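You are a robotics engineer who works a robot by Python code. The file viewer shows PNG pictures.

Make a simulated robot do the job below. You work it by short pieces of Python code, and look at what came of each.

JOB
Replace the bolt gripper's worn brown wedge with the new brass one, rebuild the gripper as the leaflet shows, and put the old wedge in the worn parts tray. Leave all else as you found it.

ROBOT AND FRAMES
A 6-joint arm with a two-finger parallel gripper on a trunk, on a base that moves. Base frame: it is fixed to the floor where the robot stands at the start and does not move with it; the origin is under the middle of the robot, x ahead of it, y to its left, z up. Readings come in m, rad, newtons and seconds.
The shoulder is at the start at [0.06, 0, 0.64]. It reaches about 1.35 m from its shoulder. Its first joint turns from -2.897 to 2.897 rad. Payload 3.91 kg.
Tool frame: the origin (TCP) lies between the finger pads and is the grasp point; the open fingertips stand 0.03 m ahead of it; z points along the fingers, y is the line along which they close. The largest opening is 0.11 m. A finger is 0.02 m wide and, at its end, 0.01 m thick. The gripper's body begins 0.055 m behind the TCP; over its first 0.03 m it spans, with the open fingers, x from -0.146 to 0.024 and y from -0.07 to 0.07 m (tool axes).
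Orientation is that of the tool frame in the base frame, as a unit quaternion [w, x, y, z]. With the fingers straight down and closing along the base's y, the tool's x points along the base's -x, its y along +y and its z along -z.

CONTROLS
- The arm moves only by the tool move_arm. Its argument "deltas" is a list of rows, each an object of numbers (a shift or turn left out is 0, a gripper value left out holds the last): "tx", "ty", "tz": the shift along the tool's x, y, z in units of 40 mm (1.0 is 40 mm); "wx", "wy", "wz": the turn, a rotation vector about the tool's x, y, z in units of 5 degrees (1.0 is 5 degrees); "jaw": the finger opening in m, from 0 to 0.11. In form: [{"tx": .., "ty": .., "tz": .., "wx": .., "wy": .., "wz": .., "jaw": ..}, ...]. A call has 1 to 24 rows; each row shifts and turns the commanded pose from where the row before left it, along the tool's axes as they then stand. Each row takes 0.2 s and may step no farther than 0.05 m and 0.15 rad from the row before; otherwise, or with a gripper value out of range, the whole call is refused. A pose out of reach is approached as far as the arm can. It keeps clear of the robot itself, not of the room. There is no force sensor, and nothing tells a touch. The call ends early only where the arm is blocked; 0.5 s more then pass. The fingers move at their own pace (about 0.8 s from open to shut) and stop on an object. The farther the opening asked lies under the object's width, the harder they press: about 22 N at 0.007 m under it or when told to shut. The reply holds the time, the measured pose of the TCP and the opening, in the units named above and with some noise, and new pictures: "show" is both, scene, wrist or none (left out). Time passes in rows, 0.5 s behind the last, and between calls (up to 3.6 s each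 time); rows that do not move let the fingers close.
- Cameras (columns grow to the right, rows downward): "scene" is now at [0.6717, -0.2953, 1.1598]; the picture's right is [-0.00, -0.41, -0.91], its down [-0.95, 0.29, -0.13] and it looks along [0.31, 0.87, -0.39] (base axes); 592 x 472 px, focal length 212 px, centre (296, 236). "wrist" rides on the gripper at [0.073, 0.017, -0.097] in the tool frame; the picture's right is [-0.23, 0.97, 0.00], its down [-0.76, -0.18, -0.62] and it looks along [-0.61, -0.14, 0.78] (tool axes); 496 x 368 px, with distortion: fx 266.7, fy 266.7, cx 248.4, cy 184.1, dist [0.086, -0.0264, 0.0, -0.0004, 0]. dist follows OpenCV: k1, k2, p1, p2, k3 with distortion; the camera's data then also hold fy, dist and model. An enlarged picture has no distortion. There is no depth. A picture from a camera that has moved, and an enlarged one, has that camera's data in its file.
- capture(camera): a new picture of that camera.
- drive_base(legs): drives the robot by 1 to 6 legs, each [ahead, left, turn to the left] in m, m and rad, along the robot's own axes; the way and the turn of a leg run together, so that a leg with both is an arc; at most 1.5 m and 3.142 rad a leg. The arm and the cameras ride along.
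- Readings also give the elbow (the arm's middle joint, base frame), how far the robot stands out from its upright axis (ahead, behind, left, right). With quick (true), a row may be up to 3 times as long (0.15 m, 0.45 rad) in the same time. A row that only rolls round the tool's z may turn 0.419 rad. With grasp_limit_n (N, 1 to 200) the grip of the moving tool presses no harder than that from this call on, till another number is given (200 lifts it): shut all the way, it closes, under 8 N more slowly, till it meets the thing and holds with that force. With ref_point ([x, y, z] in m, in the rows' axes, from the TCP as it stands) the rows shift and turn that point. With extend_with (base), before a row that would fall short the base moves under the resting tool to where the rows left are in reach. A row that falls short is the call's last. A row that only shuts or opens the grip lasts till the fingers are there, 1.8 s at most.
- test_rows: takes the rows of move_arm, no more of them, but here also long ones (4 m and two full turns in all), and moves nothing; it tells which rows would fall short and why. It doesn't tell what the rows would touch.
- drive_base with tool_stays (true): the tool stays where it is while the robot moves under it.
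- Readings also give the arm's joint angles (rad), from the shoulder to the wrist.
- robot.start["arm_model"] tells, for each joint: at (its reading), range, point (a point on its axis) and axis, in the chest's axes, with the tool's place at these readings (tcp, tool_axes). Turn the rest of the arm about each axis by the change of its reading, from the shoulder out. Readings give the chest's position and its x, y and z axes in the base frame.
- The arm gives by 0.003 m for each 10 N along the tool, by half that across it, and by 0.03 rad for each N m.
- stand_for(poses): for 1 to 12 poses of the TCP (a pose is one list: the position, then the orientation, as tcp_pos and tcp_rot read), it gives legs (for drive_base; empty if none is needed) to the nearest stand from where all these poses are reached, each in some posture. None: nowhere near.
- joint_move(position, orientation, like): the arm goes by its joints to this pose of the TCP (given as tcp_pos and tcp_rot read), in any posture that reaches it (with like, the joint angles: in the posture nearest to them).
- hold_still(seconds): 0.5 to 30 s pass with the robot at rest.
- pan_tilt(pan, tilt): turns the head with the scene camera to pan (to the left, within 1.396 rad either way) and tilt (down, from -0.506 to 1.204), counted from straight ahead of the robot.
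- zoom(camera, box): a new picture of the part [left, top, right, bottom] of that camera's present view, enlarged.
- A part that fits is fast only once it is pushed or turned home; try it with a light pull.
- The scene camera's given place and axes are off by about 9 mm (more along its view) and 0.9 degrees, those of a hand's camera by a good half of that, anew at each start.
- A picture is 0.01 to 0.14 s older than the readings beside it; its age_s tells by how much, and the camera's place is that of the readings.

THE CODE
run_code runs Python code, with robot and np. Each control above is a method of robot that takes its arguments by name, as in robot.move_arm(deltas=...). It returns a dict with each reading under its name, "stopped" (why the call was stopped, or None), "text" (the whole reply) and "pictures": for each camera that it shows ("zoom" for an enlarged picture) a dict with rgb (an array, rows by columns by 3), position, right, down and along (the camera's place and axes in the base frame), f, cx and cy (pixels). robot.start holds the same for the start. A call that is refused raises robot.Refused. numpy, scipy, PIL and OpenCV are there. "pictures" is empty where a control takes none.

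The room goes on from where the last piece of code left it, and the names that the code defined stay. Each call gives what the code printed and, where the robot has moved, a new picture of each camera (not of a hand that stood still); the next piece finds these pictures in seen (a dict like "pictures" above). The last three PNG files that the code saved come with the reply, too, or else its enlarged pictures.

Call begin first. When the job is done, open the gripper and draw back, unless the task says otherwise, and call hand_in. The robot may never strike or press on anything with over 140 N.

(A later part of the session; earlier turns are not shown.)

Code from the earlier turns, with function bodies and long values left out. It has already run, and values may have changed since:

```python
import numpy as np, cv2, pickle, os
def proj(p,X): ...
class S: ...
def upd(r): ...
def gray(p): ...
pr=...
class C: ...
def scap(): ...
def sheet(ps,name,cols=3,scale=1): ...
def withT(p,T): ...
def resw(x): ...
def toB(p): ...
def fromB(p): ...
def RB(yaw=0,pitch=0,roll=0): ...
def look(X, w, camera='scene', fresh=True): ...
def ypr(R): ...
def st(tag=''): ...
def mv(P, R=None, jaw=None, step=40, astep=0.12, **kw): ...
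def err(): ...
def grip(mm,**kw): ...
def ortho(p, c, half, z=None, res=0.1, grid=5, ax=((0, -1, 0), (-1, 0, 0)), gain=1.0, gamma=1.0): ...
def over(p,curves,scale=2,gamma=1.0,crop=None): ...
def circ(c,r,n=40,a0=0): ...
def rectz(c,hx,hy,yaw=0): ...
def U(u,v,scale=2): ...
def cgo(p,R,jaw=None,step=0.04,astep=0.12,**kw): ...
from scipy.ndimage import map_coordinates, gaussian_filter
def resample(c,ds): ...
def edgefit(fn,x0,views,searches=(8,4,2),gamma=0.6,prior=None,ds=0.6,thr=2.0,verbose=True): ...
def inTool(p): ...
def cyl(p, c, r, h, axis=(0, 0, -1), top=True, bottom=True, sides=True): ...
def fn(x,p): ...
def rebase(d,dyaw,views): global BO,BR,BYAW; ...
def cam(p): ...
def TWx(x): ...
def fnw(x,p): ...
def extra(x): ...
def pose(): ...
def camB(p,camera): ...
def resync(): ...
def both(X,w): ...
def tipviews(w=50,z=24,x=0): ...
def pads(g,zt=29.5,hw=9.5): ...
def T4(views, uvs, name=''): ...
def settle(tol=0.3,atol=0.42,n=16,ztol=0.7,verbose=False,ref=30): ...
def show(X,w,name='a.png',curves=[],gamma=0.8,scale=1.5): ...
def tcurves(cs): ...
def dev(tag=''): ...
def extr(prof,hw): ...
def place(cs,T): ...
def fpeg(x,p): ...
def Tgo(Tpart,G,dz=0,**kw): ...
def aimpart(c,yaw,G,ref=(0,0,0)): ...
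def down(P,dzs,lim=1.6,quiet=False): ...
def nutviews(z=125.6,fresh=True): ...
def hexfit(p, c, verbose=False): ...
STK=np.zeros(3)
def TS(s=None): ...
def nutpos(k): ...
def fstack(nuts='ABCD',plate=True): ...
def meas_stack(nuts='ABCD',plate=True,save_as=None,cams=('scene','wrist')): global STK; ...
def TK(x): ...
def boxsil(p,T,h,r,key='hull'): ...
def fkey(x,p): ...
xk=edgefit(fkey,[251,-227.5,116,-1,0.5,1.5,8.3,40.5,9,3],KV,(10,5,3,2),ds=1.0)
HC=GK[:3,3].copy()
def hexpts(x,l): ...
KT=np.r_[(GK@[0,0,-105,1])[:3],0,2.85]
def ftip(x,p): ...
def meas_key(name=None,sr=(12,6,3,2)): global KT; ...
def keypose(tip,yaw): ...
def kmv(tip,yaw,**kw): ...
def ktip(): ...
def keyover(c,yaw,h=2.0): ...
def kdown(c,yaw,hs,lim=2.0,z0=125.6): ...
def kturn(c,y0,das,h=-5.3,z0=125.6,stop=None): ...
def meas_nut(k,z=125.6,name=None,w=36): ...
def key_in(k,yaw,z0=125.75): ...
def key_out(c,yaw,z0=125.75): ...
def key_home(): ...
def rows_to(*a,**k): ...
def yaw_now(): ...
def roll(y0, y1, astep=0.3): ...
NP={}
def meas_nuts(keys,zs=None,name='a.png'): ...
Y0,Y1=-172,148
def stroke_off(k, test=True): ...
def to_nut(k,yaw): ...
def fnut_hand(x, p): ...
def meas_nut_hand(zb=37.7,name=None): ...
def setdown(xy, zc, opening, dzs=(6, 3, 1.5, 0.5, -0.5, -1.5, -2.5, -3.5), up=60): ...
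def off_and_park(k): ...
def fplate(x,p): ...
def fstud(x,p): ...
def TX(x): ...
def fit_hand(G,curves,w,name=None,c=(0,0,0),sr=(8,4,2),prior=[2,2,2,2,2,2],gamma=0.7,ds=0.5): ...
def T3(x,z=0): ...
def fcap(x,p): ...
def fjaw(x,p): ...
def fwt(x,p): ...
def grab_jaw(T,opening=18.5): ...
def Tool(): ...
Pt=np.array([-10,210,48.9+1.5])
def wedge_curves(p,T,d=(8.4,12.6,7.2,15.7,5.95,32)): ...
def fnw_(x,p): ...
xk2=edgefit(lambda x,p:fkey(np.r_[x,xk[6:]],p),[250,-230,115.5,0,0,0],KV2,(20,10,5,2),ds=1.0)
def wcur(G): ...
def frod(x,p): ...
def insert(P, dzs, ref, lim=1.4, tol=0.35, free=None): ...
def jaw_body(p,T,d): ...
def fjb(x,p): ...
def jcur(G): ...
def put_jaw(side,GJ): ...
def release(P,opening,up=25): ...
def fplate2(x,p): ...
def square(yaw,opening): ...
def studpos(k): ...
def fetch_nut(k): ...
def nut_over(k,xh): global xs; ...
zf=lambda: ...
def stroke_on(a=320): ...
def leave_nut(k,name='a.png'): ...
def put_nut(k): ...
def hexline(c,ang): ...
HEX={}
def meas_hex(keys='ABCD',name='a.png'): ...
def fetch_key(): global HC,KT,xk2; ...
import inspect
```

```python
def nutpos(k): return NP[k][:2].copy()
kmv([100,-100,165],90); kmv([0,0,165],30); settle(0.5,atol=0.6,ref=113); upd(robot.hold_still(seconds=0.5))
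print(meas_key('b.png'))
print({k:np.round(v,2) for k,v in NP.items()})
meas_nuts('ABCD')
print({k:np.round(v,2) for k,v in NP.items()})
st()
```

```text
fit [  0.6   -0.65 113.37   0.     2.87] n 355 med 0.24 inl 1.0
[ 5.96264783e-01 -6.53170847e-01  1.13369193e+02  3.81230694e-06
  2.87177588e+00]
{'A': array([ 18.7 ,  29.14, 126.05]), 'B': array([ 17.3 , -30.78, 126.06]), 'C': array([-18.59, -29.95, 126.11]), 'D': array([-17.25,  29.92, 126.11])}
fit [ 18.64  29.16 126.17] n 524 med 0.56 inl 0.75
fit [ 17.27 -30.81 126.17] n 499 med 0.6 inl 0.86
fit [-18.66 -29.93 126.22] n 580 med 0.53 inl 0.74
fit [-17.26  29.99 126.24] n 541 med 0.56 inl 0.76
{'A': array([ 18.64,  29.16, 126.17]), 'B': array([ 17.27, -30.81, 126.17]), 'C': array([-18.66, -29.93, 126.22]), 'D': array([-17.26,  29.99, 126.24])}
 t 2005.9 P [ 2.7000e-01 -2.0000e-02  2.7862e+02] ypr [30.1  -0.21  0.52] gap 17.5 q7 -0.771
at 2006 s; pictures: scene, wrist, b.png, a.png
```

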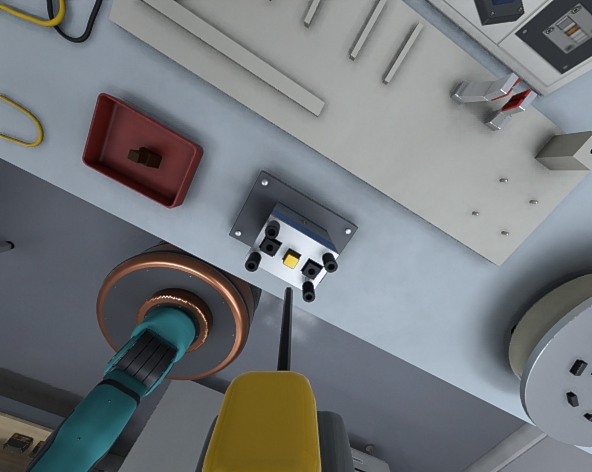

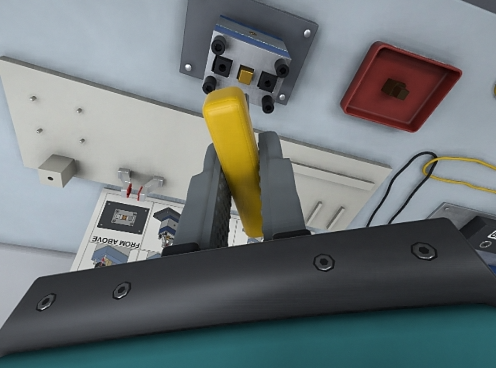

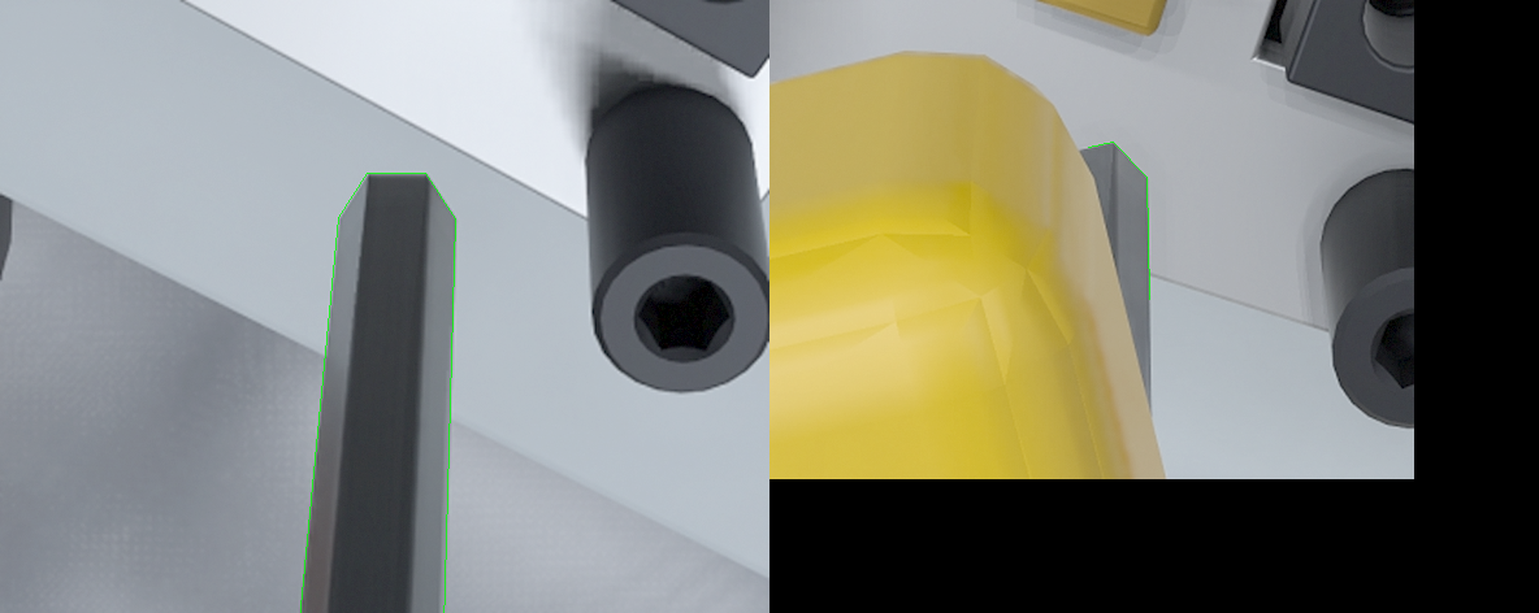

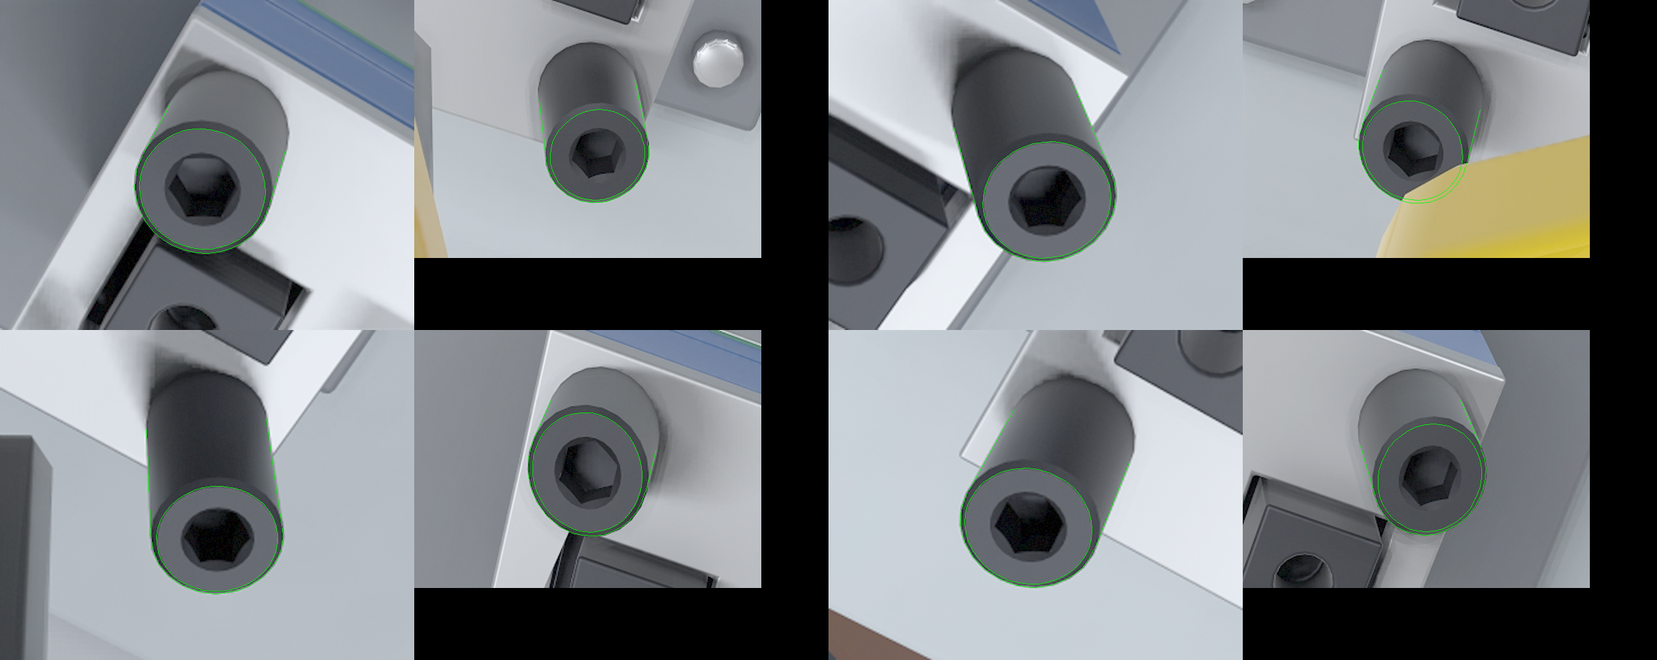

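```python
kmv([0,0,165],152,astep=0.14)
c,y,d=key_in('B',152,126.1)
if d<-4:
    kturn(c,y,[0,-6,-12,-20,-30,-40,-50,-60],h=-5.2,z0=126.1,stop=lambda lag,gap:abs(lag)>1.5)
st()
```

```text
B depth -4.77 yaw 152
da 0 tip [ 0.2  -0.13 -4.75] ang [ 0.04 -0.07  0.39] gap 17.5
da -6 tip [ 0.18 -0.02 -4.73] ang [-0.19  0.01  0.04] gap 17.5
da -12 tip [ 0.2   0.05 -4.72] ang [-0.44  0.14  0.3 ] gap 17.5
da -20 tip [ 0.17  0.01 -4.79] ang [-0.27 -0.03  0.14] gap 17.5
da -30 tip [ 0.15  0.01 -4.79] ang [-0.2   0.04  0.22] gap 17.5
da -40 tip [ 0.11  0.01 -4.81] ang [-0.36  0.06  0.06] gap 17.5
da -50 tip [ 0.11  0.02 -4.83] ang [-0.14  0.16  0.09] gap 17.5
da -60 tip [ 0.12 -0.08 -4.84] ang [-0.26  0.08  0.26] gap 17.5
 t 2028.1 P [ 17.3  -31.42 234.63] ypr [91.74 -0.57  0.28] gap 17.5 q7 -1.888
at 2028 s; pictures: scene, wrist
```

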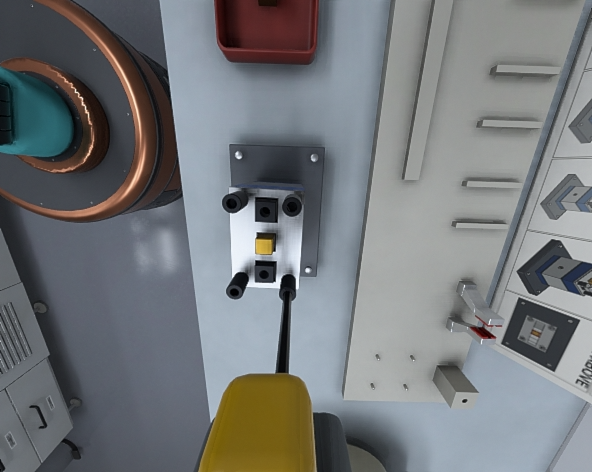

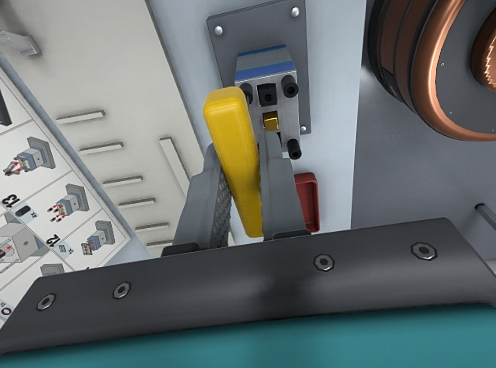

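```python
r=kturn(c,y,list(range(-64,-241,-4)),h=-5.2,z0=126.1,stop=lambda lag,gap:lag<-0.8 or gap>18.3)
print(r); st()
```

```text
da -64 tip [ 0.15 -0.01 -4.84] ang [-0.33  0.05  0.16] gap 17.5
da -68 tip [ 0.13 -0.07 -4.87] ang [-0.35  0.03  0.05] gap 17.5
da -72 tip [ 0.14 -0.02 -4.88] ang [-0.07 -0.01  0.06] gap 17.5
da -76 tip [ 0.11 -0.06 -4.9 ] ang [-0.09 -0.02 -0.08] gap 17.5
da -80 tip [ 0.18 -0.11 -4.86] ang [-0.08 -0.06  0.12] gap 17.5
da -84 tip [ 0.12 -0.16 -4.91] ang [-0.18 -0.02 -0.01] gap 17.5
da -88 tip [ 0.16 -0.14 -4.84] ang [-0.28  0.01  0.06] gap 17.5
da -92 tip [ 0.08 -0.17 -4.87] ang [-0.23  0.   -0.12] gap 17.5
da -96 tip [ 0.06 -0.2  -4.86] ang [-0.23  0.02  0.07] gap 17.5
da -100 tip [ 0.08 -0.17 -4.87] ang [-0.1  -0.04 -0.12] gap 17.5
da -104 tip [ 0.06 -0.18 -4.91] ang [-0.19  0.13 -0.01] gap 17.5
da -108 tip [ 0.11 -0.2  -4.86] ang [-0.12  0.16  0.02] gap 17.5
da -112 tip [ 0.03 -0.22 -4.93] ang [ 0.03  0.06 -0.  ] gap 17.5
da -116 tip [ 0.09 -0.29 -4.89] ang [-0.1   0.11  0.05] gap 17.5
da -120 tip [ 0.08 -0.3  -4.97] ang [-0.21  0.03 -0.16] gap 17.5
da -124 tip [ 0.09 -0.27 -4.93] ang [-0.13  0.22 -0.08] gap 17.5
da -128 tip [-0.03 -0.3  -4.91] ang [-0.07  0.22  0.08] gap 17.5
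da -132 tip [-0.04 -0.35 -4.95] ang [-0.11  0.24 -0.17] gap 17.5
da -136 tip [ 0.02 -0.3  -4.98] ang [-0.1   0.19 -0.11] gap 17.5
da -140 tip [ 0.02 -0.33 -4.97] ang [-0.09  0.12 -0.01] gap 17.5
da -144 tip [ 0.   -0.33 -4.95] ang [ 0.05  0.12 -0.24] gap 17.5
da -148 tip [-0.08 -0.34 -4.95] ang [0.04 0.05 0.03] gap 17.5
da -152 tip [-0.02 -0.34 -4.93] ang [-0.   -0.04 -0.27] gap 17.5
da -156 tip [-0.05 -0.36 -4.92] ang [-0.01 -0.12  0.06] gap 17.5
da -160 tip [-0.09 -0.33 -4.94] ang [-0.01 -0.18 -0.28] gap 17.5
da -164 tip [-0.12 -0.41 -4.93] ang [ 0.   -0.27 -0.04] gap 17.5
da -168 tip [-0.17 -0.48 -4.99] ang [ 0.01 -0.15 -0.18] gap 17.5
da -172 tip [-0.24 -0.51 -5.02] ang [-0.2  -0.22  0.06] gap 17.5
da -176 tip [-0.23 -0.37 -4.97] ang [ 0.05 -0.11 -0.28] gap 17.5
da -180 tip [-0.24 -0.43 -5.03] ang [-0.13 -0.15 -0.08] gap 17.5
da -184 tip [-0.24 -0.36 -4.95] ang [-0.08 -0.24 -0.39] gap 17.5
da -188 tip [-0.22 -0.58 -5.04] ang [-0.24 -0.41 -0.18] gap 17.5
da -192 tip [-0.15 -0.58 -5.  ] ang [-0.15 -0.25 -0.48] gap 17.5
da -196 tip [-0.17 -0.6  -5.05] ang [-0.25 -0.2  -0.02] gap 17.5
da -200 tip [-0.14 -0.48 -5.03] ang [ 0.02 -0.19 -0.27] gap 17.5
da -204 tip [-0.24 -0.33 -4.98] ang [-0.2   0.01 -0.13] gap 17.5
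da -208 tip [-0.13 -0.23 -5.04] ang [-0.05 -0.12 -0.48] gap 17.5
da -212 tip [-0.15 -0.33 -5.  ] ang [-0.28 -0.08 -0.31] gap 17.5
da -216 tip [ 0.1  -0.6  -5.09] ang [-0.05 -0.23 -0.14] gap 17.5
da -220 tip [-0.04 -0.7  -5.  ] ang [-0.11 -0.09 -0.06] gap 17.5
da -224 tip [-0.09 -0.31 -5.04] ang [-0.05  0.03 -0.23] gap 17.5
da -228 tip [-0.26 -0.47 -5.03] ang [-0.08 -0.14 -0.1 ] gap 17.5
da -232 tip [-0.31 -0.56 -4.99] ang [-0.13 -0.1  -0.36] gap 17.5
da -236 tip [-0.23 -0.67 -5.07] ang [-0.15 -0.15 -0.3 ] gap 17.5
da -240 tip [-0.33 -0.67 -5.  ] ang [-0.13 -0.18 -0.25] gap 17.5
None
 t 2074.5 P [ 17.23 -31.71 234.47] ypr [-87.75  -0.18   0.19] gap 17.5 q7 1.246
at 2075 s; pictures: scene, wrist
```

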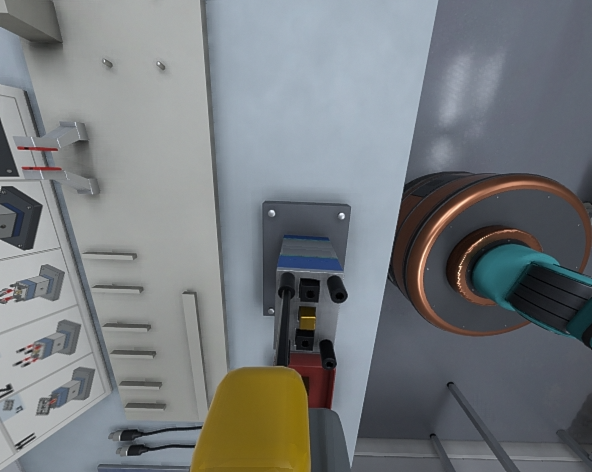

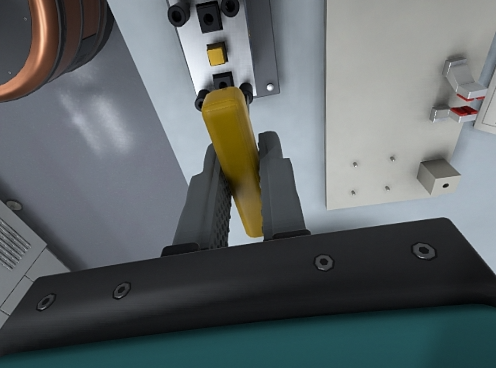

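```python
r=robot.hold_still(seconds=0.5); upd(r); print(r['text'][:700])
pose(); X=S.P+S.RB@(KT[:3]-[0,0,8]); vs=[inTool(p) for p in both(X,50)]
sheet([over(p,ftip(KT,p),1,0.6) for p in vs],'b.png',2,1.3)
old=NP['B'].copy()
meas_nuts('B')
print(NP['B'])
```

```text
time_s: 2075.0
tcp_pos: [0.7242, -0.0264, 1.0601]
tcp_rot: [0.003, 0.6, 0.8, 0.0]
finger_gap: 0.0175
joint angles: [0.04, 0.112, 0.0, 1.464, -0.002, 1.559, 1.248]
elbow: [0.1707, -0.0055, 1.2232]
robot x, y, heading: [0.0012, 0.0001, 0.004]
stands out: [0.79, 0.305, 0.305, 0.305]
chest position: [0.0625, 0.0001, 0.639]
chest axes: [[1.0, 0.0, -0.0035], [0.0, 1.0, -0.0001], [0.0035, 0.0001, 1.0]]
head pan, tilt: [0.0, 0.298]
fit [ 17.19 -31.13 125.76] n 412 med 0.49 inl 0.76
[ 17.18855067 -31.13334453 125.75839583]
at 2075 s; pictures: scene, wrist, b.png, a.png
```

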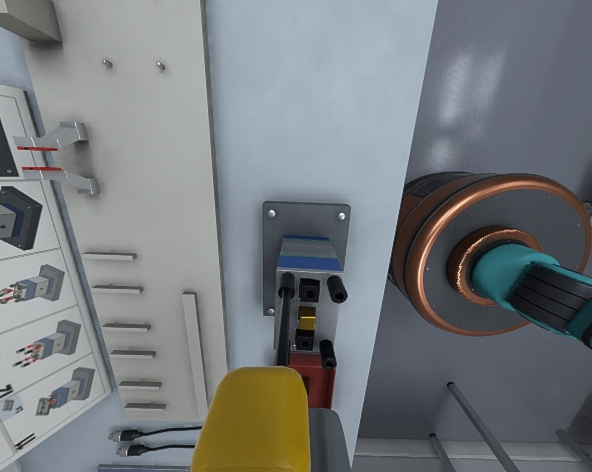

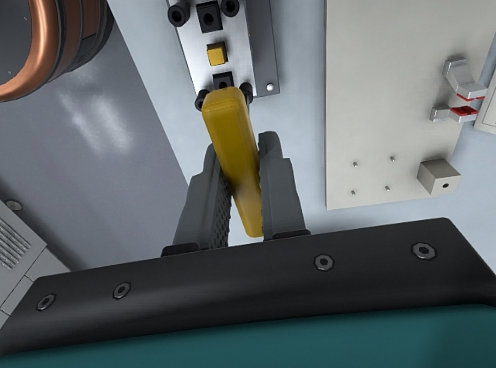

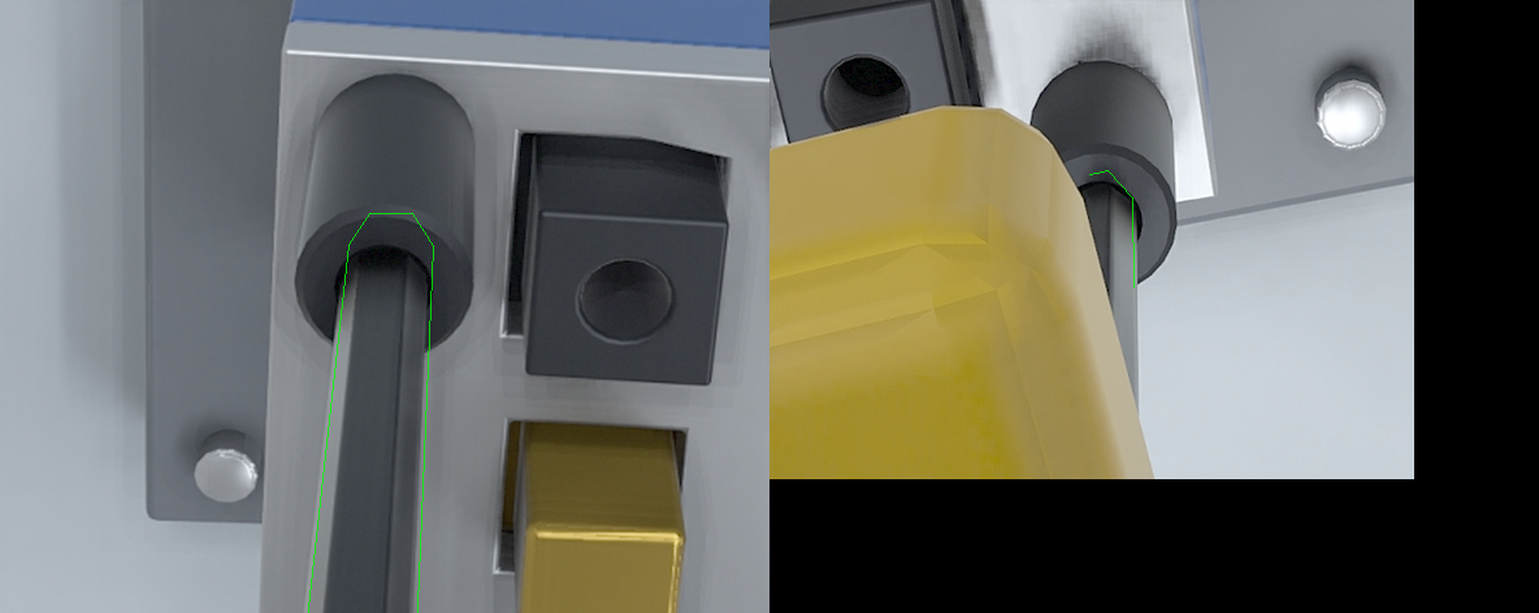

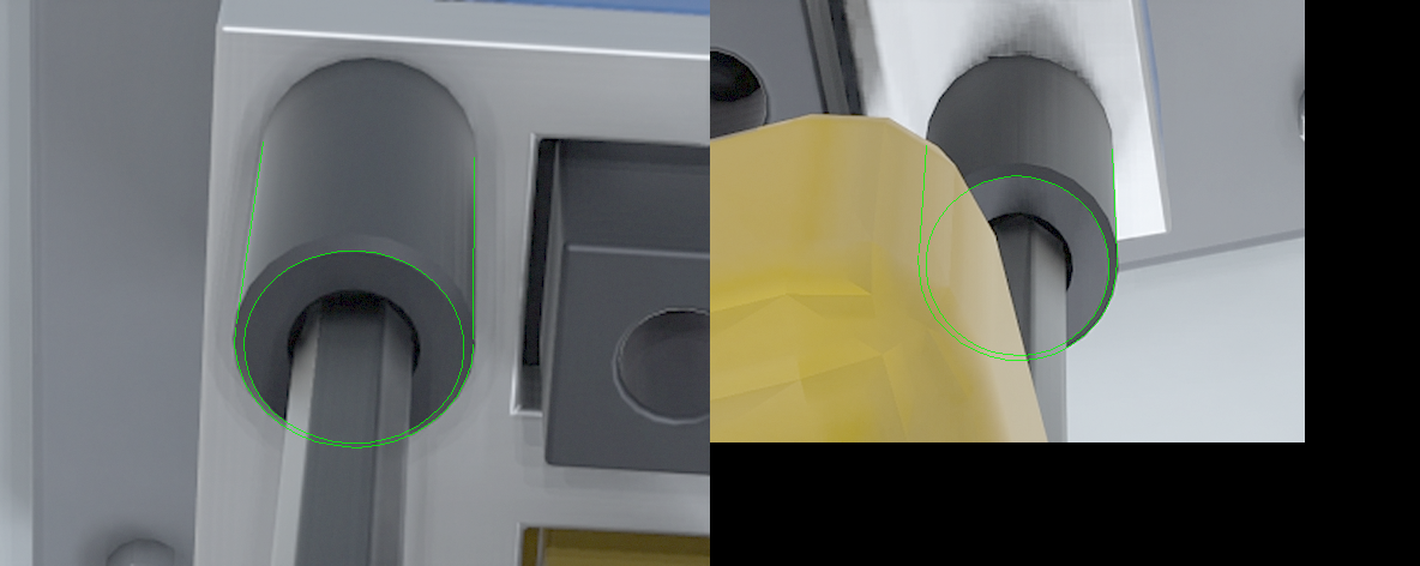

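```python
def ymask():
    out=[]
    for cm in ('scene','wrist'):
        im=robot.capture(camera=cm)['pictures'][cm]['rgb'].astype(float)
        m=(im[...,0]>1.6*im[...,2]+10)&(im[...,1]>1.3*im[...,2]+10)&(im[...,1]>0.68*im[...,0])
        if cm=='scene':
            m[:385]=False; m[:,:150]=False; m[:,350:]=False
        else:
            m[:100]=False; m[140:]=False; m[:,:190]=False; m[:,262:]=False
        out.append(np.nonzero(m)[1].mean())
    return np.round(out,1)
def kt2(c,y0,das,h=-5.4,z0=126.1,lagl=-1.0,gapl=18.3):
    for da in das:
        kmv([*c,z0+h],y0+da,astep=0.13); upd(robot.move_arm(deltas=[{}])); t=ktip(); e,a=err(); a=np.degrees(a)
        print('da',da,'tip',np.round(t-[*c,z0],2),'ang',np.round(a,2),'gap',round(S.gap*1000,2),ymask())
        if a[2]<lagl or S.gap*1000>gapl: return da
print(ymask())
print(kt2(c,y,list(range(-243,-271,-3))))
```

```text
[255.4 225.9]
da -243 tip [-0.38 -0.61 -5.05] ang [-0.1  -0.04 -0.32] gap 17.5 [255.3 225.8]
da -246 tip [-0.44 -0.67 -5.01] ang [-0.07 -0.22 -0.43] gap 17.5 [254.6 225.8]
da -249 tip [-0.37 -0.76 -5.05] ang [ 0.02 -0.17 -0.46] gap 17.4 [252.3 225.2]
da -252 tip [-0.36 -0.57 -4.98] ang [ 0.04 -0.17 -0.49] gap 18.0 [248.8 224.1]
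da -255 tip [-0.5  -0.63 -4.94] ang [ 0.04 -0.31 -0.64] gap 18.2 [245.6 223. ]
da -258 tip [-0.12 -0.21 -4.91] ang [-0.14 -0.02 -0.49] gap 18.7 [242.8 222. ]
-258
at 2081 s; pictures: scene, wrist
```

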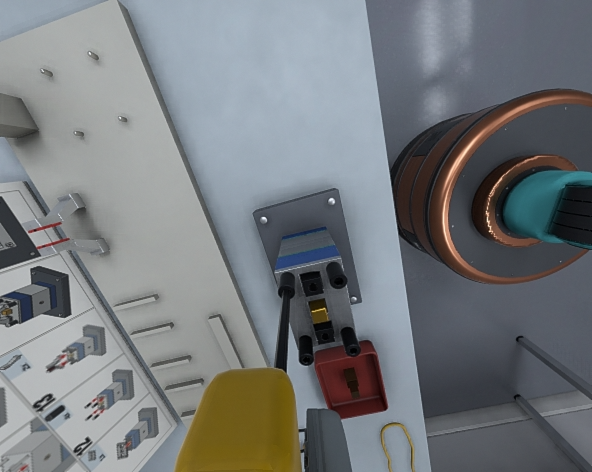

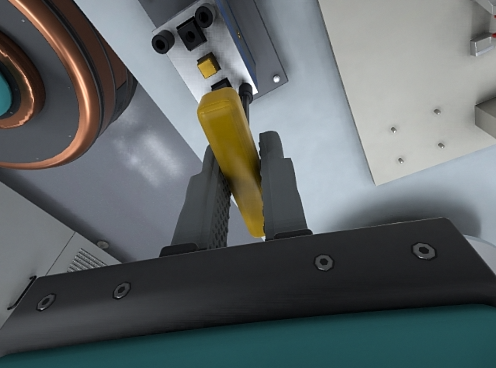

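```python
pose()
for cm in ('scene','wrist'):
    p=robot.capture(camera=cm)['pictures'][cm]
    print({k:(np.round(v,4) if k!='rgb' else None) for k,v in p.items() if k in('position','f','cx','cy')})
print(HC)
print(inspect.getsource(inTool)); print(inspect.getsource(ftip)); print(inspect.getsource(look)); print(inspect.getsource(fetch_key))
X=S.P+S.RB@np.array([-30,0,0]); 
vs=both(S.P+S.RB@np.array([0,0,0]),120)
for p in vs:
    q=inTool(p); print(np.round(q['position'],1) if 'position' in q else q.keys())
sheet([p['rgb'] for p in vs],'a.png',2,1.0)
```

```text
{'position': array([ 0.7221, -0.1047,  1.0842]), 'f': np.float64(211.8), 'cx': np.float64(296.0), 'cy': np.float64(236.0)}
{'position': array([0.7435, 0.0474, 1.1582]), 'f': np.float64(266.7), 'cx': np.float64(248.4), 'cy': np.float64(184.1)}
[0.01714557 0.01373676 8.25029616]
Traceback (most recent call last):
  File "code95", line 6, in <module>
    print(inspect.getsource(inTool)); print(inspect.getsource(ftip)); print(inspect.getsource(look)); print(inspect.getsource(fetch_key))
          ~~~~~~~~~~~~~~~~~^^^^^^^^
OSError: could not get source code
at 2081 s; pictures: none, as the robot has not moved
```

```python
r=robot.capture(camera='scene'); p=r['pictures']['scene']
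from scipy.spatial.transform import Rotation as Rot
q=r['tcp_rot']; Rt=Rot.from_quat([q[1],q[2],q[3],q[0]]).as_matrix(); Pt=np.array(r['tcp_pos'])
cp=Rt.T@(np.array(p['position'])-Pt)*1000; cr=Rt.T@p['right']; cd=Rt.T@p['down']; ca=Rt.T@p['along']
print(cp,cr,cd,ca)
def pr(X):
    d=np.array(X)-cp; return 296+212*d@cr/(d@ca),236+212*d@cd/(d@ca)
for xx in (43,35,30):
  for tw in (0,3):
    t=np.radians(tw); print(xx,tw,[np.round(pr([s*xx*np.cos(t),s*xx*np.sin(t),8]),1) for s in (1,-1)])
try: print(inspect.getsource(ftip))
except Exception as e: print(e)
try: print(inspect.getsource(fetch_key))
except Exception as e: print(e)
```

```text
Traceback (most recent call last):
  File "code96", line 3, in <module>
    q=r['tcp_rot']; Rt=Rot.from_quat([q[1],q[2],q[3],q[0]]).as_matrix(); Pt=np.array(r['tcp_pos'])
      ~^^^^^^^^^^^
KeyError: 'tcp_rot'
at 2081 s; pictures: none, as the robot has not moved
```

```python
r=robot.hold_still(seconds=0.5); upd(r); p=robot.capture(camera='scene')['pictures']['scene']
q=r['tcp_rot']; Rt_=Rot.from_quat([q[1],q[2],q[3],q[0]]).as_matrix(); Pt_=np.array(r['tcp_pos'])
cp_=Rt_.T@(np.array(p['position'])-Pt_)*1000; cr_=Rt_.T@p['right']; cd_=Rt_.T@p['down']; ca_=Rt_.T@p['along']
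print(cp_,cr_,cd_,ca_)
def pr_(X):
    d=np.array(X)-cp_; return 296+212*d@cr_/(d@ca_),236+212*d@cd_/(d@ca_)
for xx in (43,35,30):
  for tw in (0,3):
    t=np.radians(tw); print(xx,tw,[np.round(pr_([s*xx*np.cos(t),s*xx*np.sin(t),8]),1) for s in (1,-1)])
print(ymask(), S.gap)
```

```text
[-78.75784431   0.10560056 -23.79266291] [ 1.14894911e-03 -9.99962444e-01  3.80224330e-05] [ 0.95570675  0.00111328 -0.29439814] [2.94408222e-01 3.67482310e-04 9.55710675e-01]
43 0 [array([296.8, 578.5]), array([296.8, 364.6])]
43 3 [array([289.6, 578.4]), array([308.4, 364.8])]
35 0 [array([296.8, 565.8]), array([296.8, 395. ])]
35 3 [array([290.7, 565.7]), array([305.7, 395.2])]
30 0 [array([296.8, 557.3]), array([296.8, 412.5])]
30 3 [array([291.5, 557.2]), array([304.2, 412.6])]
[244.4 222.6] 0.0182
at 2082 s; pictures: scene, wrist
```

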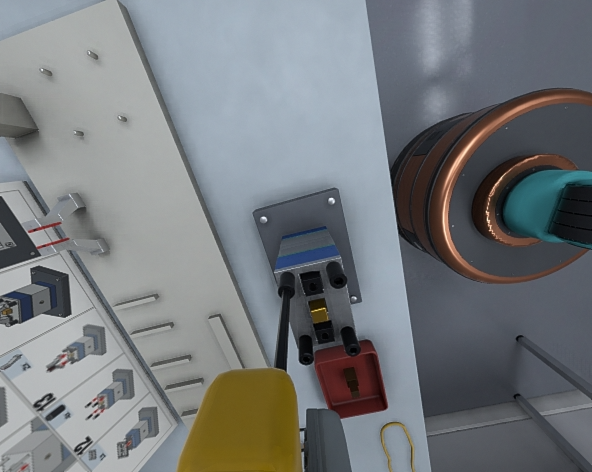

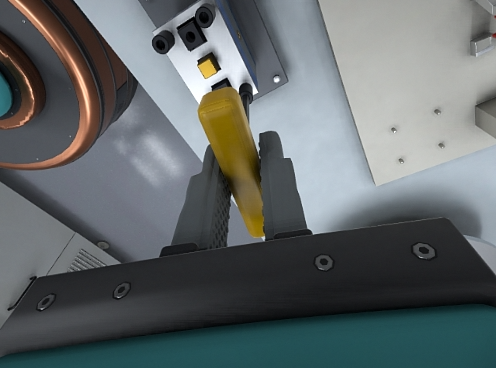

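```python
print(kt2(c,y,list(range(-261,-300,-3)),gapl=20.3,lagl=-1.6))
```

```text
da -261 tip [-0.3   0.21 -4.81] ang [-0.33 -0.12 -0.59] gap 18.4 [243.1 222.2]
da -264 tip [ 0.05 -0.27 -4.84] ang [-0.21  0.17 -0.35] gap 18.2 [245.2 222.9]
da -267 tip [-0.23 -0.12 -4.82] ang [-0.25 -0.07  0.11] gap 17.3 [253.2 225.8]
da -270 tip [ 0.03 -0.69 -4.74] ang [-0.06 -0.04  0.33] gap 17.3 [255.6 226.7]
da -273 tip [-0.25 -0.62 -4.72] ang [ 0.02 -0.15  0.39] gap 17.6 [255.6 226.8]
da -276 tip [-0.18 -0.78 -4.8 ] ang [-0.2  -0.31  0.42] gap 17.6 [255.5 226.7]
da -279 tip [-0.16 -0.46 -4.79] ang [-0.14 -0.18  0.01] gap 17.6 [255.3 226.8]
da -282 tip [-0.2  -0.41 -5.05] ang [-0.37 -0.06  0.13] gap 17.6 [255.1 226.8]
da -285 tip [-0.14 -0.55 -5.44] ang [-0.32 -0.18  0.16] gap 17.6 [255.1 226.8]
da -288 tip [ 0.05 -0.42 -5.06] ang [-0.05 -0.11  0.07] gap 17.6 [254.8 226.8]
da -291 tip [-0.22 -0.49 -5.44] ang [-0.15 -0.08  0.09] gap 17.6 [254.7 226.7]
da -294 tip [-0.29 -0.37 -5.25] ang [-0.28 -0.    0.08] gap 17.6 [254.6 226.5]
da -297 tip [-0.28 -0.32 -5.17] ang [-0.2  -0.12  0.06] gap 17.6 [254.6 226.3]
None
at 2094 s; pictures: scene, wrist
```

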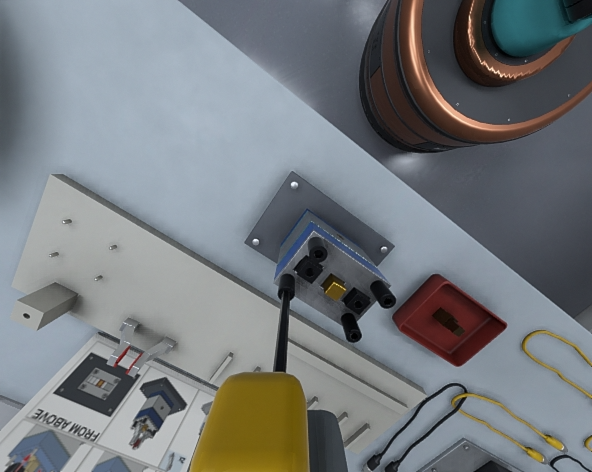

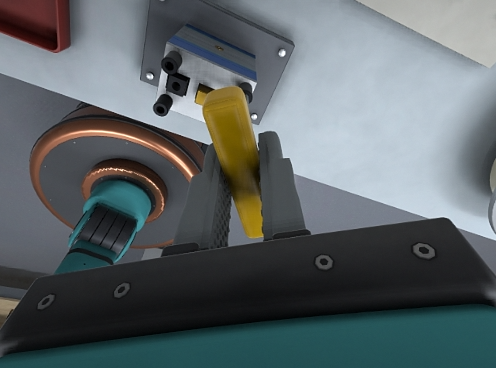

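```python
print(kt2(c,y,list(range(-300,-322,-2)),gapl=17.9,lagl=-0.6))
```

```text
da -300 tip [-0.46 -0.15 -5.18] ang [-0.1  -0.31 -0.09] gap 17.6 [254.1 226.1]
da -302 tip [-0.41 -0.15 -5.25] ang [-0.37 -0.18 -0.35] gap 17.6 [253.8 226. ]
da -304 tip [-0.37 -0.22 -5.23] ang [-0.02 -0.13 -0.16] gap 17.6 [252.8 225.7]
da -306 tip [-0.7   0.11 -5.25] ang [-0.17 -0.13 -0.41] gap 17.4 [251.1 225.4]
da -308 tip [-0.82 -0.06 -5.25] ang [-0.19 -0.22 -0.53] gap 17.4 [249.8 224.9]
da -310 tip [-0.18  0.26 -5.27] ang [-0.26 -0.01 -0.49] gap 18.0 [248.6 224.9]
-310
at 2100 s; pictures: scene, wrist
```

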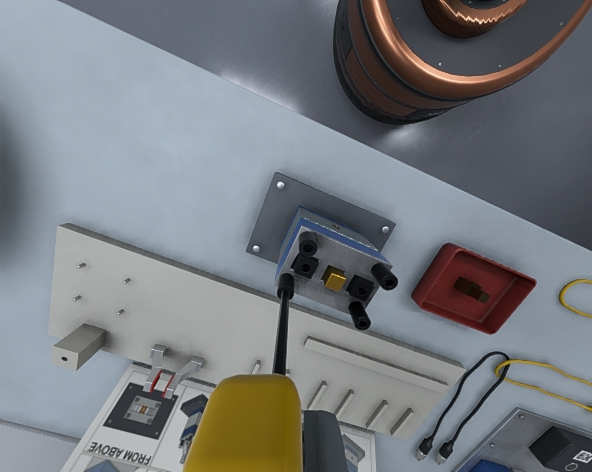

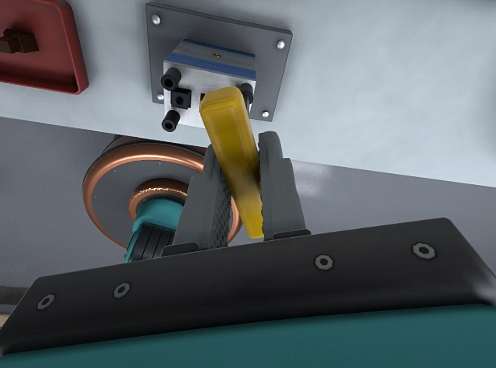

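```python
kt2(c,y,[-304,-298,-294]); key_out(c,y-294,126.1)
kmv([0,0,165],-142); kmv([0,0,165],-60,astep=0.14); kmv([0,0,165],30,astep=0.14); settle(0.5,atol=0.6,ref=113); upd(robot.hold_still(seconds=0.5))
print(meas_key('b.png',sr=(20,12,6,3,2)),ymask())
meas_nuts('ABCD'); meas_hex('ABCD','c.png'); st()
```

```text
da -304 tip [-0.07  0.07 -5.23] ang [-0.22 -0.15 -0.08] gap 17.3 [252.  225.4]
da -298 tip [-0.28 -0.07 -5.32] ang [-0.41 -0.13  0.31] gap 17.3 [252.2 225.6]
da -294 tip [-0.36 -0.08 -5.66] ang [-0.43 -0.03  0.3 ] gap 17.3 [252.2 225.8]
fit [  0.87  -0.46 112.76   0.     2.87] n 352 med 0.25 inl 1.0
[ 8.66456694e-01 -4.57990416e-01  1.12760959e+02  5.16139300e-06
  2.87176690e+00] [263.9 226.7]
fit [ 18.71  29.22 126.2 ] n 521 med 0.55 inl 0.74
fit [ 17.21 -30.74 125.79] n 493 med 0.47 inl 0.75
fit [-18.75 -29.8  126.17] n 580 med 0.54 inl 0.74
fit [-17.22  30.11 126.19] n 532 med 0.63 inl 0.74
{'A': -1.0, 'B': 10.0, 'C': 0.0, 'D': 1.0}
 t 2117.5 P [  0.93  -0.89 278.7 ] ypr [30.03 -0.16  0.73] gap 17.3 q7 -0.773
at 2118 s; pictures: scene, wrist, b.png, a.png, c.png
```

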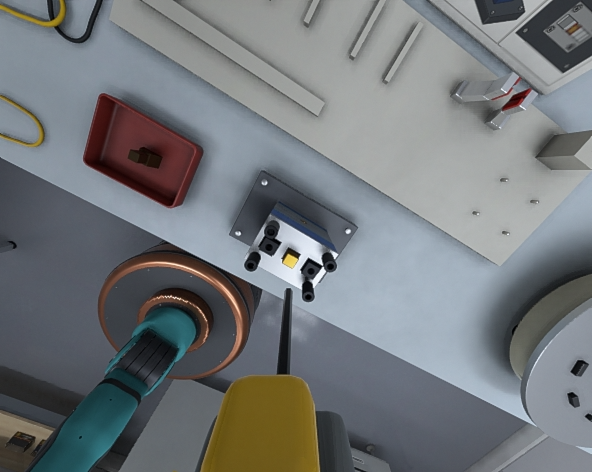

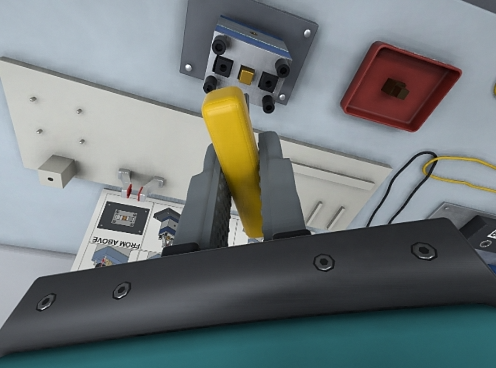

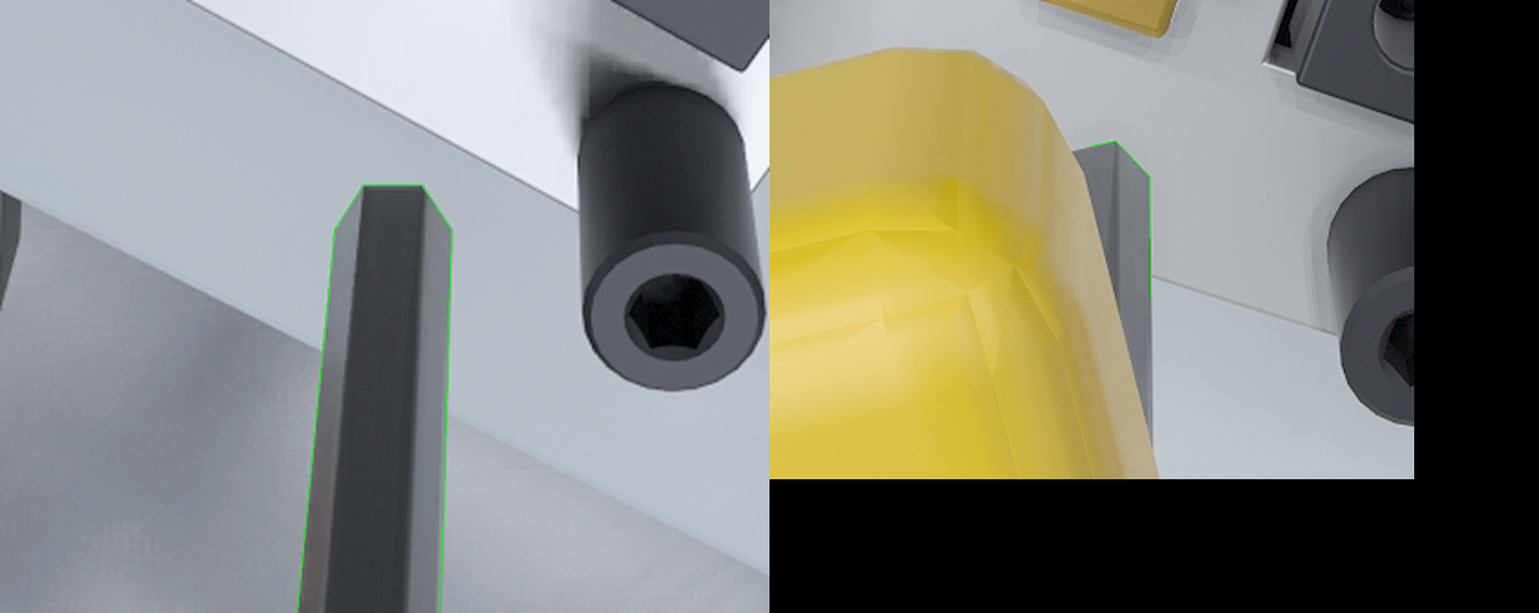

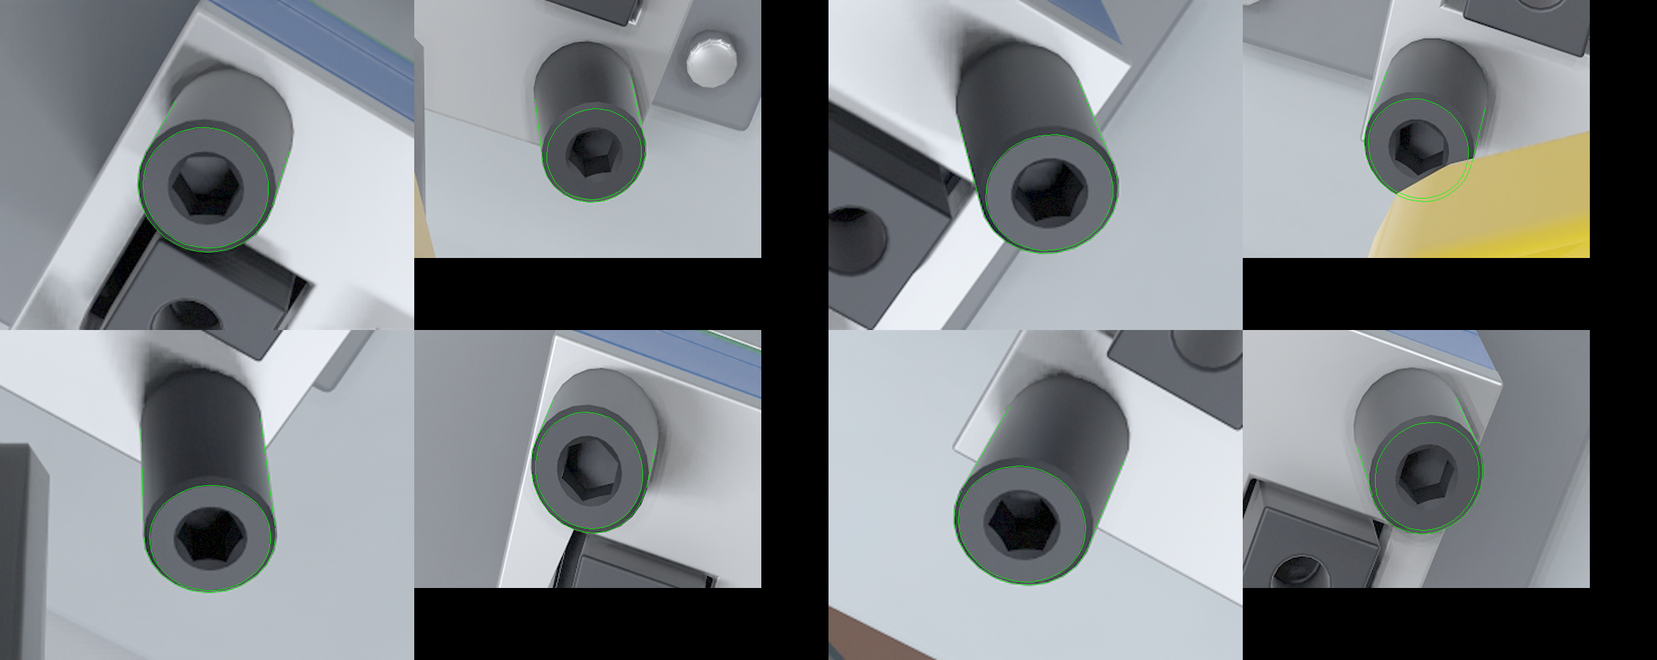

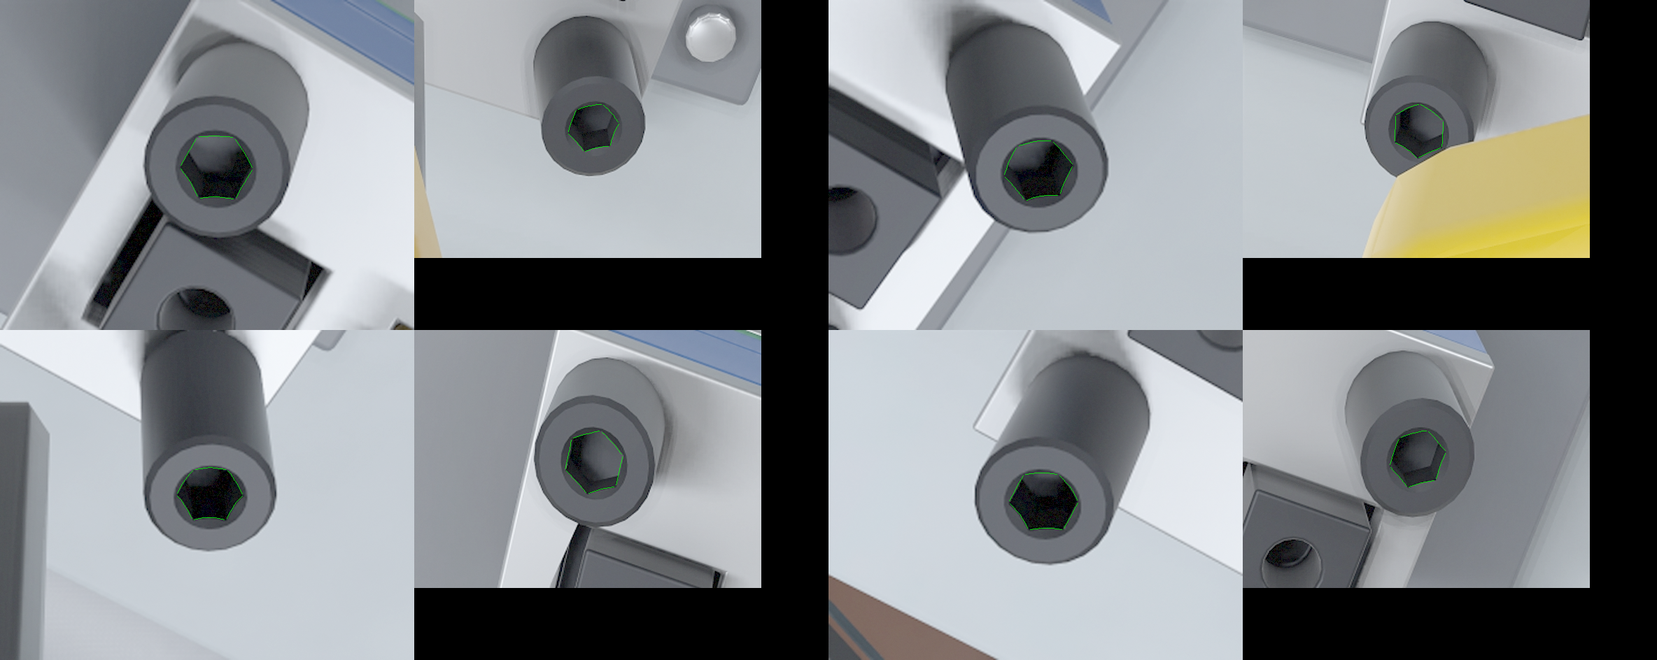

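```python
def tighten(k,z0=126.15):
    y0=150+HEX[k]
    kmv([0,0,165],y0,astep=0.14)
    c,y,d=key_in(k,y0,z0)
    if d>-4: return c,y,None
    g0=S.gap*1000
    das=[-8,-16]+list(range(-30,-181,-15))+list(range(-186,-205,-6))+list(range(-207,-330,-3))
    for da in das:
        h=-5.3+0.4*da/240
        kmv([*c,z0+h],y+da,astep=0.13); upd(robot.move_arm(deltas=[{}])); t=ktip(); e,a=err(); a=np.degrees(a)
        print('da',da,'tip',np.round(t-[*c,z0],2),'ang',np.round(a,2),'gap',round(S.gap*1000,2),ymask())
        if a[2]<-1.0 or S.gap*1000>max(g0,17.4)+0.55: return c,y,da
    return c,y,None
c,y,da=tighten('D'); print(da); st()
```

```text
settle left [-1.02  0.23  0.42] [-0.02 -0.23  0.17]
D depth -4.77 yaw 151.0
da -8 tip [ 0.08  0.11 -4.78] ang [ 0.11 -0.31  0.05] gap 17.3 [256.1 227.5]
da -16 tip [ 0.2   0.12 -4.75] ang [ 0.27 -0.39 -0.2 ] gap 17.3 [256.8 227.5]
da -30 tip [ 0.19  0.02 -4.82] ang [ 0.04 -0.04 -0.04] gap 17.3 [258.1 227.4]
da -45 tip [ 0.18  0.   -4.82] ang [-0.09 -0.19 -0.08] gap 17.3 [259.4 227.3]
da -60 tip [ 0.24  0.   -4.82] ang [ 0.38 -0.28 -0.07] gap 17.3 [260.8 227. ]
da -75 tip [ 0.18 -0.04 -4.87] ang [ 0.27 -0.3  -0.02] gap 17.3 [262.  226.8]
da -90 tip [ 0.21 -0.06 -4.86] ang [ 0.18 -0.24 -0.11] gap 17.3 [263.  226.9]
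da -105 tip [ 0.09 -0.08 -4.97] ang [ 0.15 -0.13 -0.09] gap 17.3 [263.7 226.9]
da -120 tip [ 0.09 -0.18 -5.01] ang [ 0.15 -0.36  0.01] gap 17.3 [264.3 226.4]
da -135 tip [ 0.06 -0.07 -5.  ] ang [ 0.09 -0.16 -0.06] gap 17.3 [264.6 226.6]
da -150 tip [ 0.05  0.07 -5.04] ang [ 0.07 -0.22 -0.2 ] gap 17.3 [264.7 226.4]
da -165 tip [ 0.01 -0.09 -5.08] ang [-0.04 -0.26 -0.32] gap 17.3 [264.  226.3]
da -180 tip [ 0.02 -0.18 -5.06] ang [-0.11 -0.26 -0.35] gap 17.3 [262.6 226.1]
da -186 tip [-0.1  -0.21 -5.02] ang [-0.02 -0.17 -0.21] gap 17.3 [261.8 226.1]
da -192 tip [-0.03 -0.17 -5.07] ang [-0.03 -0.23 -0.24] gap 17.3 [260.8 225.9]
da -198 tip [-0.05 -0.15 -5.04] ang [-0.07 -0.24 -0.32] gap 17.3 [259. 226.]
da -204 tip [ 0.21 -0.73 -5.07] ang [ 0.14 -0.03 -0.22] gap 17.3 [257.4 226.8]
da -207 tip [ 0.15 -0.73 -4.98] ang [ 0.23 -0.29 -0.28] gap 17.3 [257.2 227.7]
da -210 tip [-0.04 -0.83 -5.  ] ang [ 0.17 -0.2  -0.22] gap 17.3 [257.4 228.3]
da -213 tip [ 0.1  -0.74 -4.95] ang [ 0.23 -0.26 -0.57] gap 17.3 [257.8 228.4]
da -216 tip [-0.05 -0.68 -4.99] ang [ 0.29 -0.18 -0.45] gap 17.3 [256.7 228.3]
da -219 tip [-0.19 -0.78 -5.  ] ang [ 0.14 -0.22 -0.42] gap 17.3 [255.5 227.9]
da -222 tip [-0.02 -0.82 -4.97] ang [ 0.3  -0.35 -0.4 ] gap 17.3 [255.2 227.3]
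da -225 tip [ 0.06 -0.31 -5.04] ang [ 0.22 -0.22 -0.29] gap 17.3 [253.9 227.1]
da -228 tip [ 0.31 -0.31 -4.95] ang [ 0.39 -0.32 -0.24] gap 17.3 [254.1 226.5]
da -231 tip [ 0.04 -0.03 -5.05] ang [ 0.34 -0.14 -0.4 ] gap 17.3 [254.9 226. ]
da -234 tip [-0.16 -0.07 -5.08] ang [ 0.35 -0.22 -0.4 ] gap 17.3 [255.2 225.8]
da -237 tip [-0.17 -0.03 -5.01] ang [ 0.22 -0.22 -0.32] gap 17.3 [255.7 225.8]
da -240 tip [-0.03  0.09 -5.02] ang [ 0.21 -0.27 -0.39] gap 17.3 [255.5 225.8]
da -243 tip [-0.14  0.15 -5.03] ang [ 0.28 -0.23 -0.41] gap 17.3 [255.1 225.8]
da -246 tip [-0.16  0.11 -5.02] ang [ 0.12 -0.23 -0.45] gap 17.3 [255.2 225.9]
da -249 tip [-0.15  0.19 -5.01] ang [ 0.03 -0.2  -0.52] gap 17.3 [254.7 225.9]
da -252 tip [-0.25 -0.05 -5.08] ang [-0.   -0.18 -0.55] gap 17.4 [254.2 225.9]
da -255 tip [ 0.02 -0.04 -4.97] ang [-0.04 -0.24 -0.61] gap 17.4 [252.9 225.5]
da -258 tip [-0.3   0.03 -5.  ] ang [-0.1  -0.25 -0.82] gap 17.5 [249.1 224.5]
da -261 tip [-0.41  0.09 -4.91] ang [-0.1  -0.21 -0.67] gap 17.8 [245.8 223.6]
da -264 tip [-0.36  0.03 -4.88] ang [ 0.04 -0.18 -0.86] gap 18.5 [242.9 222.6]
-264
 t 2186.6 P [-17.26  30.28 234.03] ypr [-1.1214e+02 -5.7000e-01  1.1000e-01] gap 18.5 q7 1.758
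at 2187 s; pictures: scene, wrist
```

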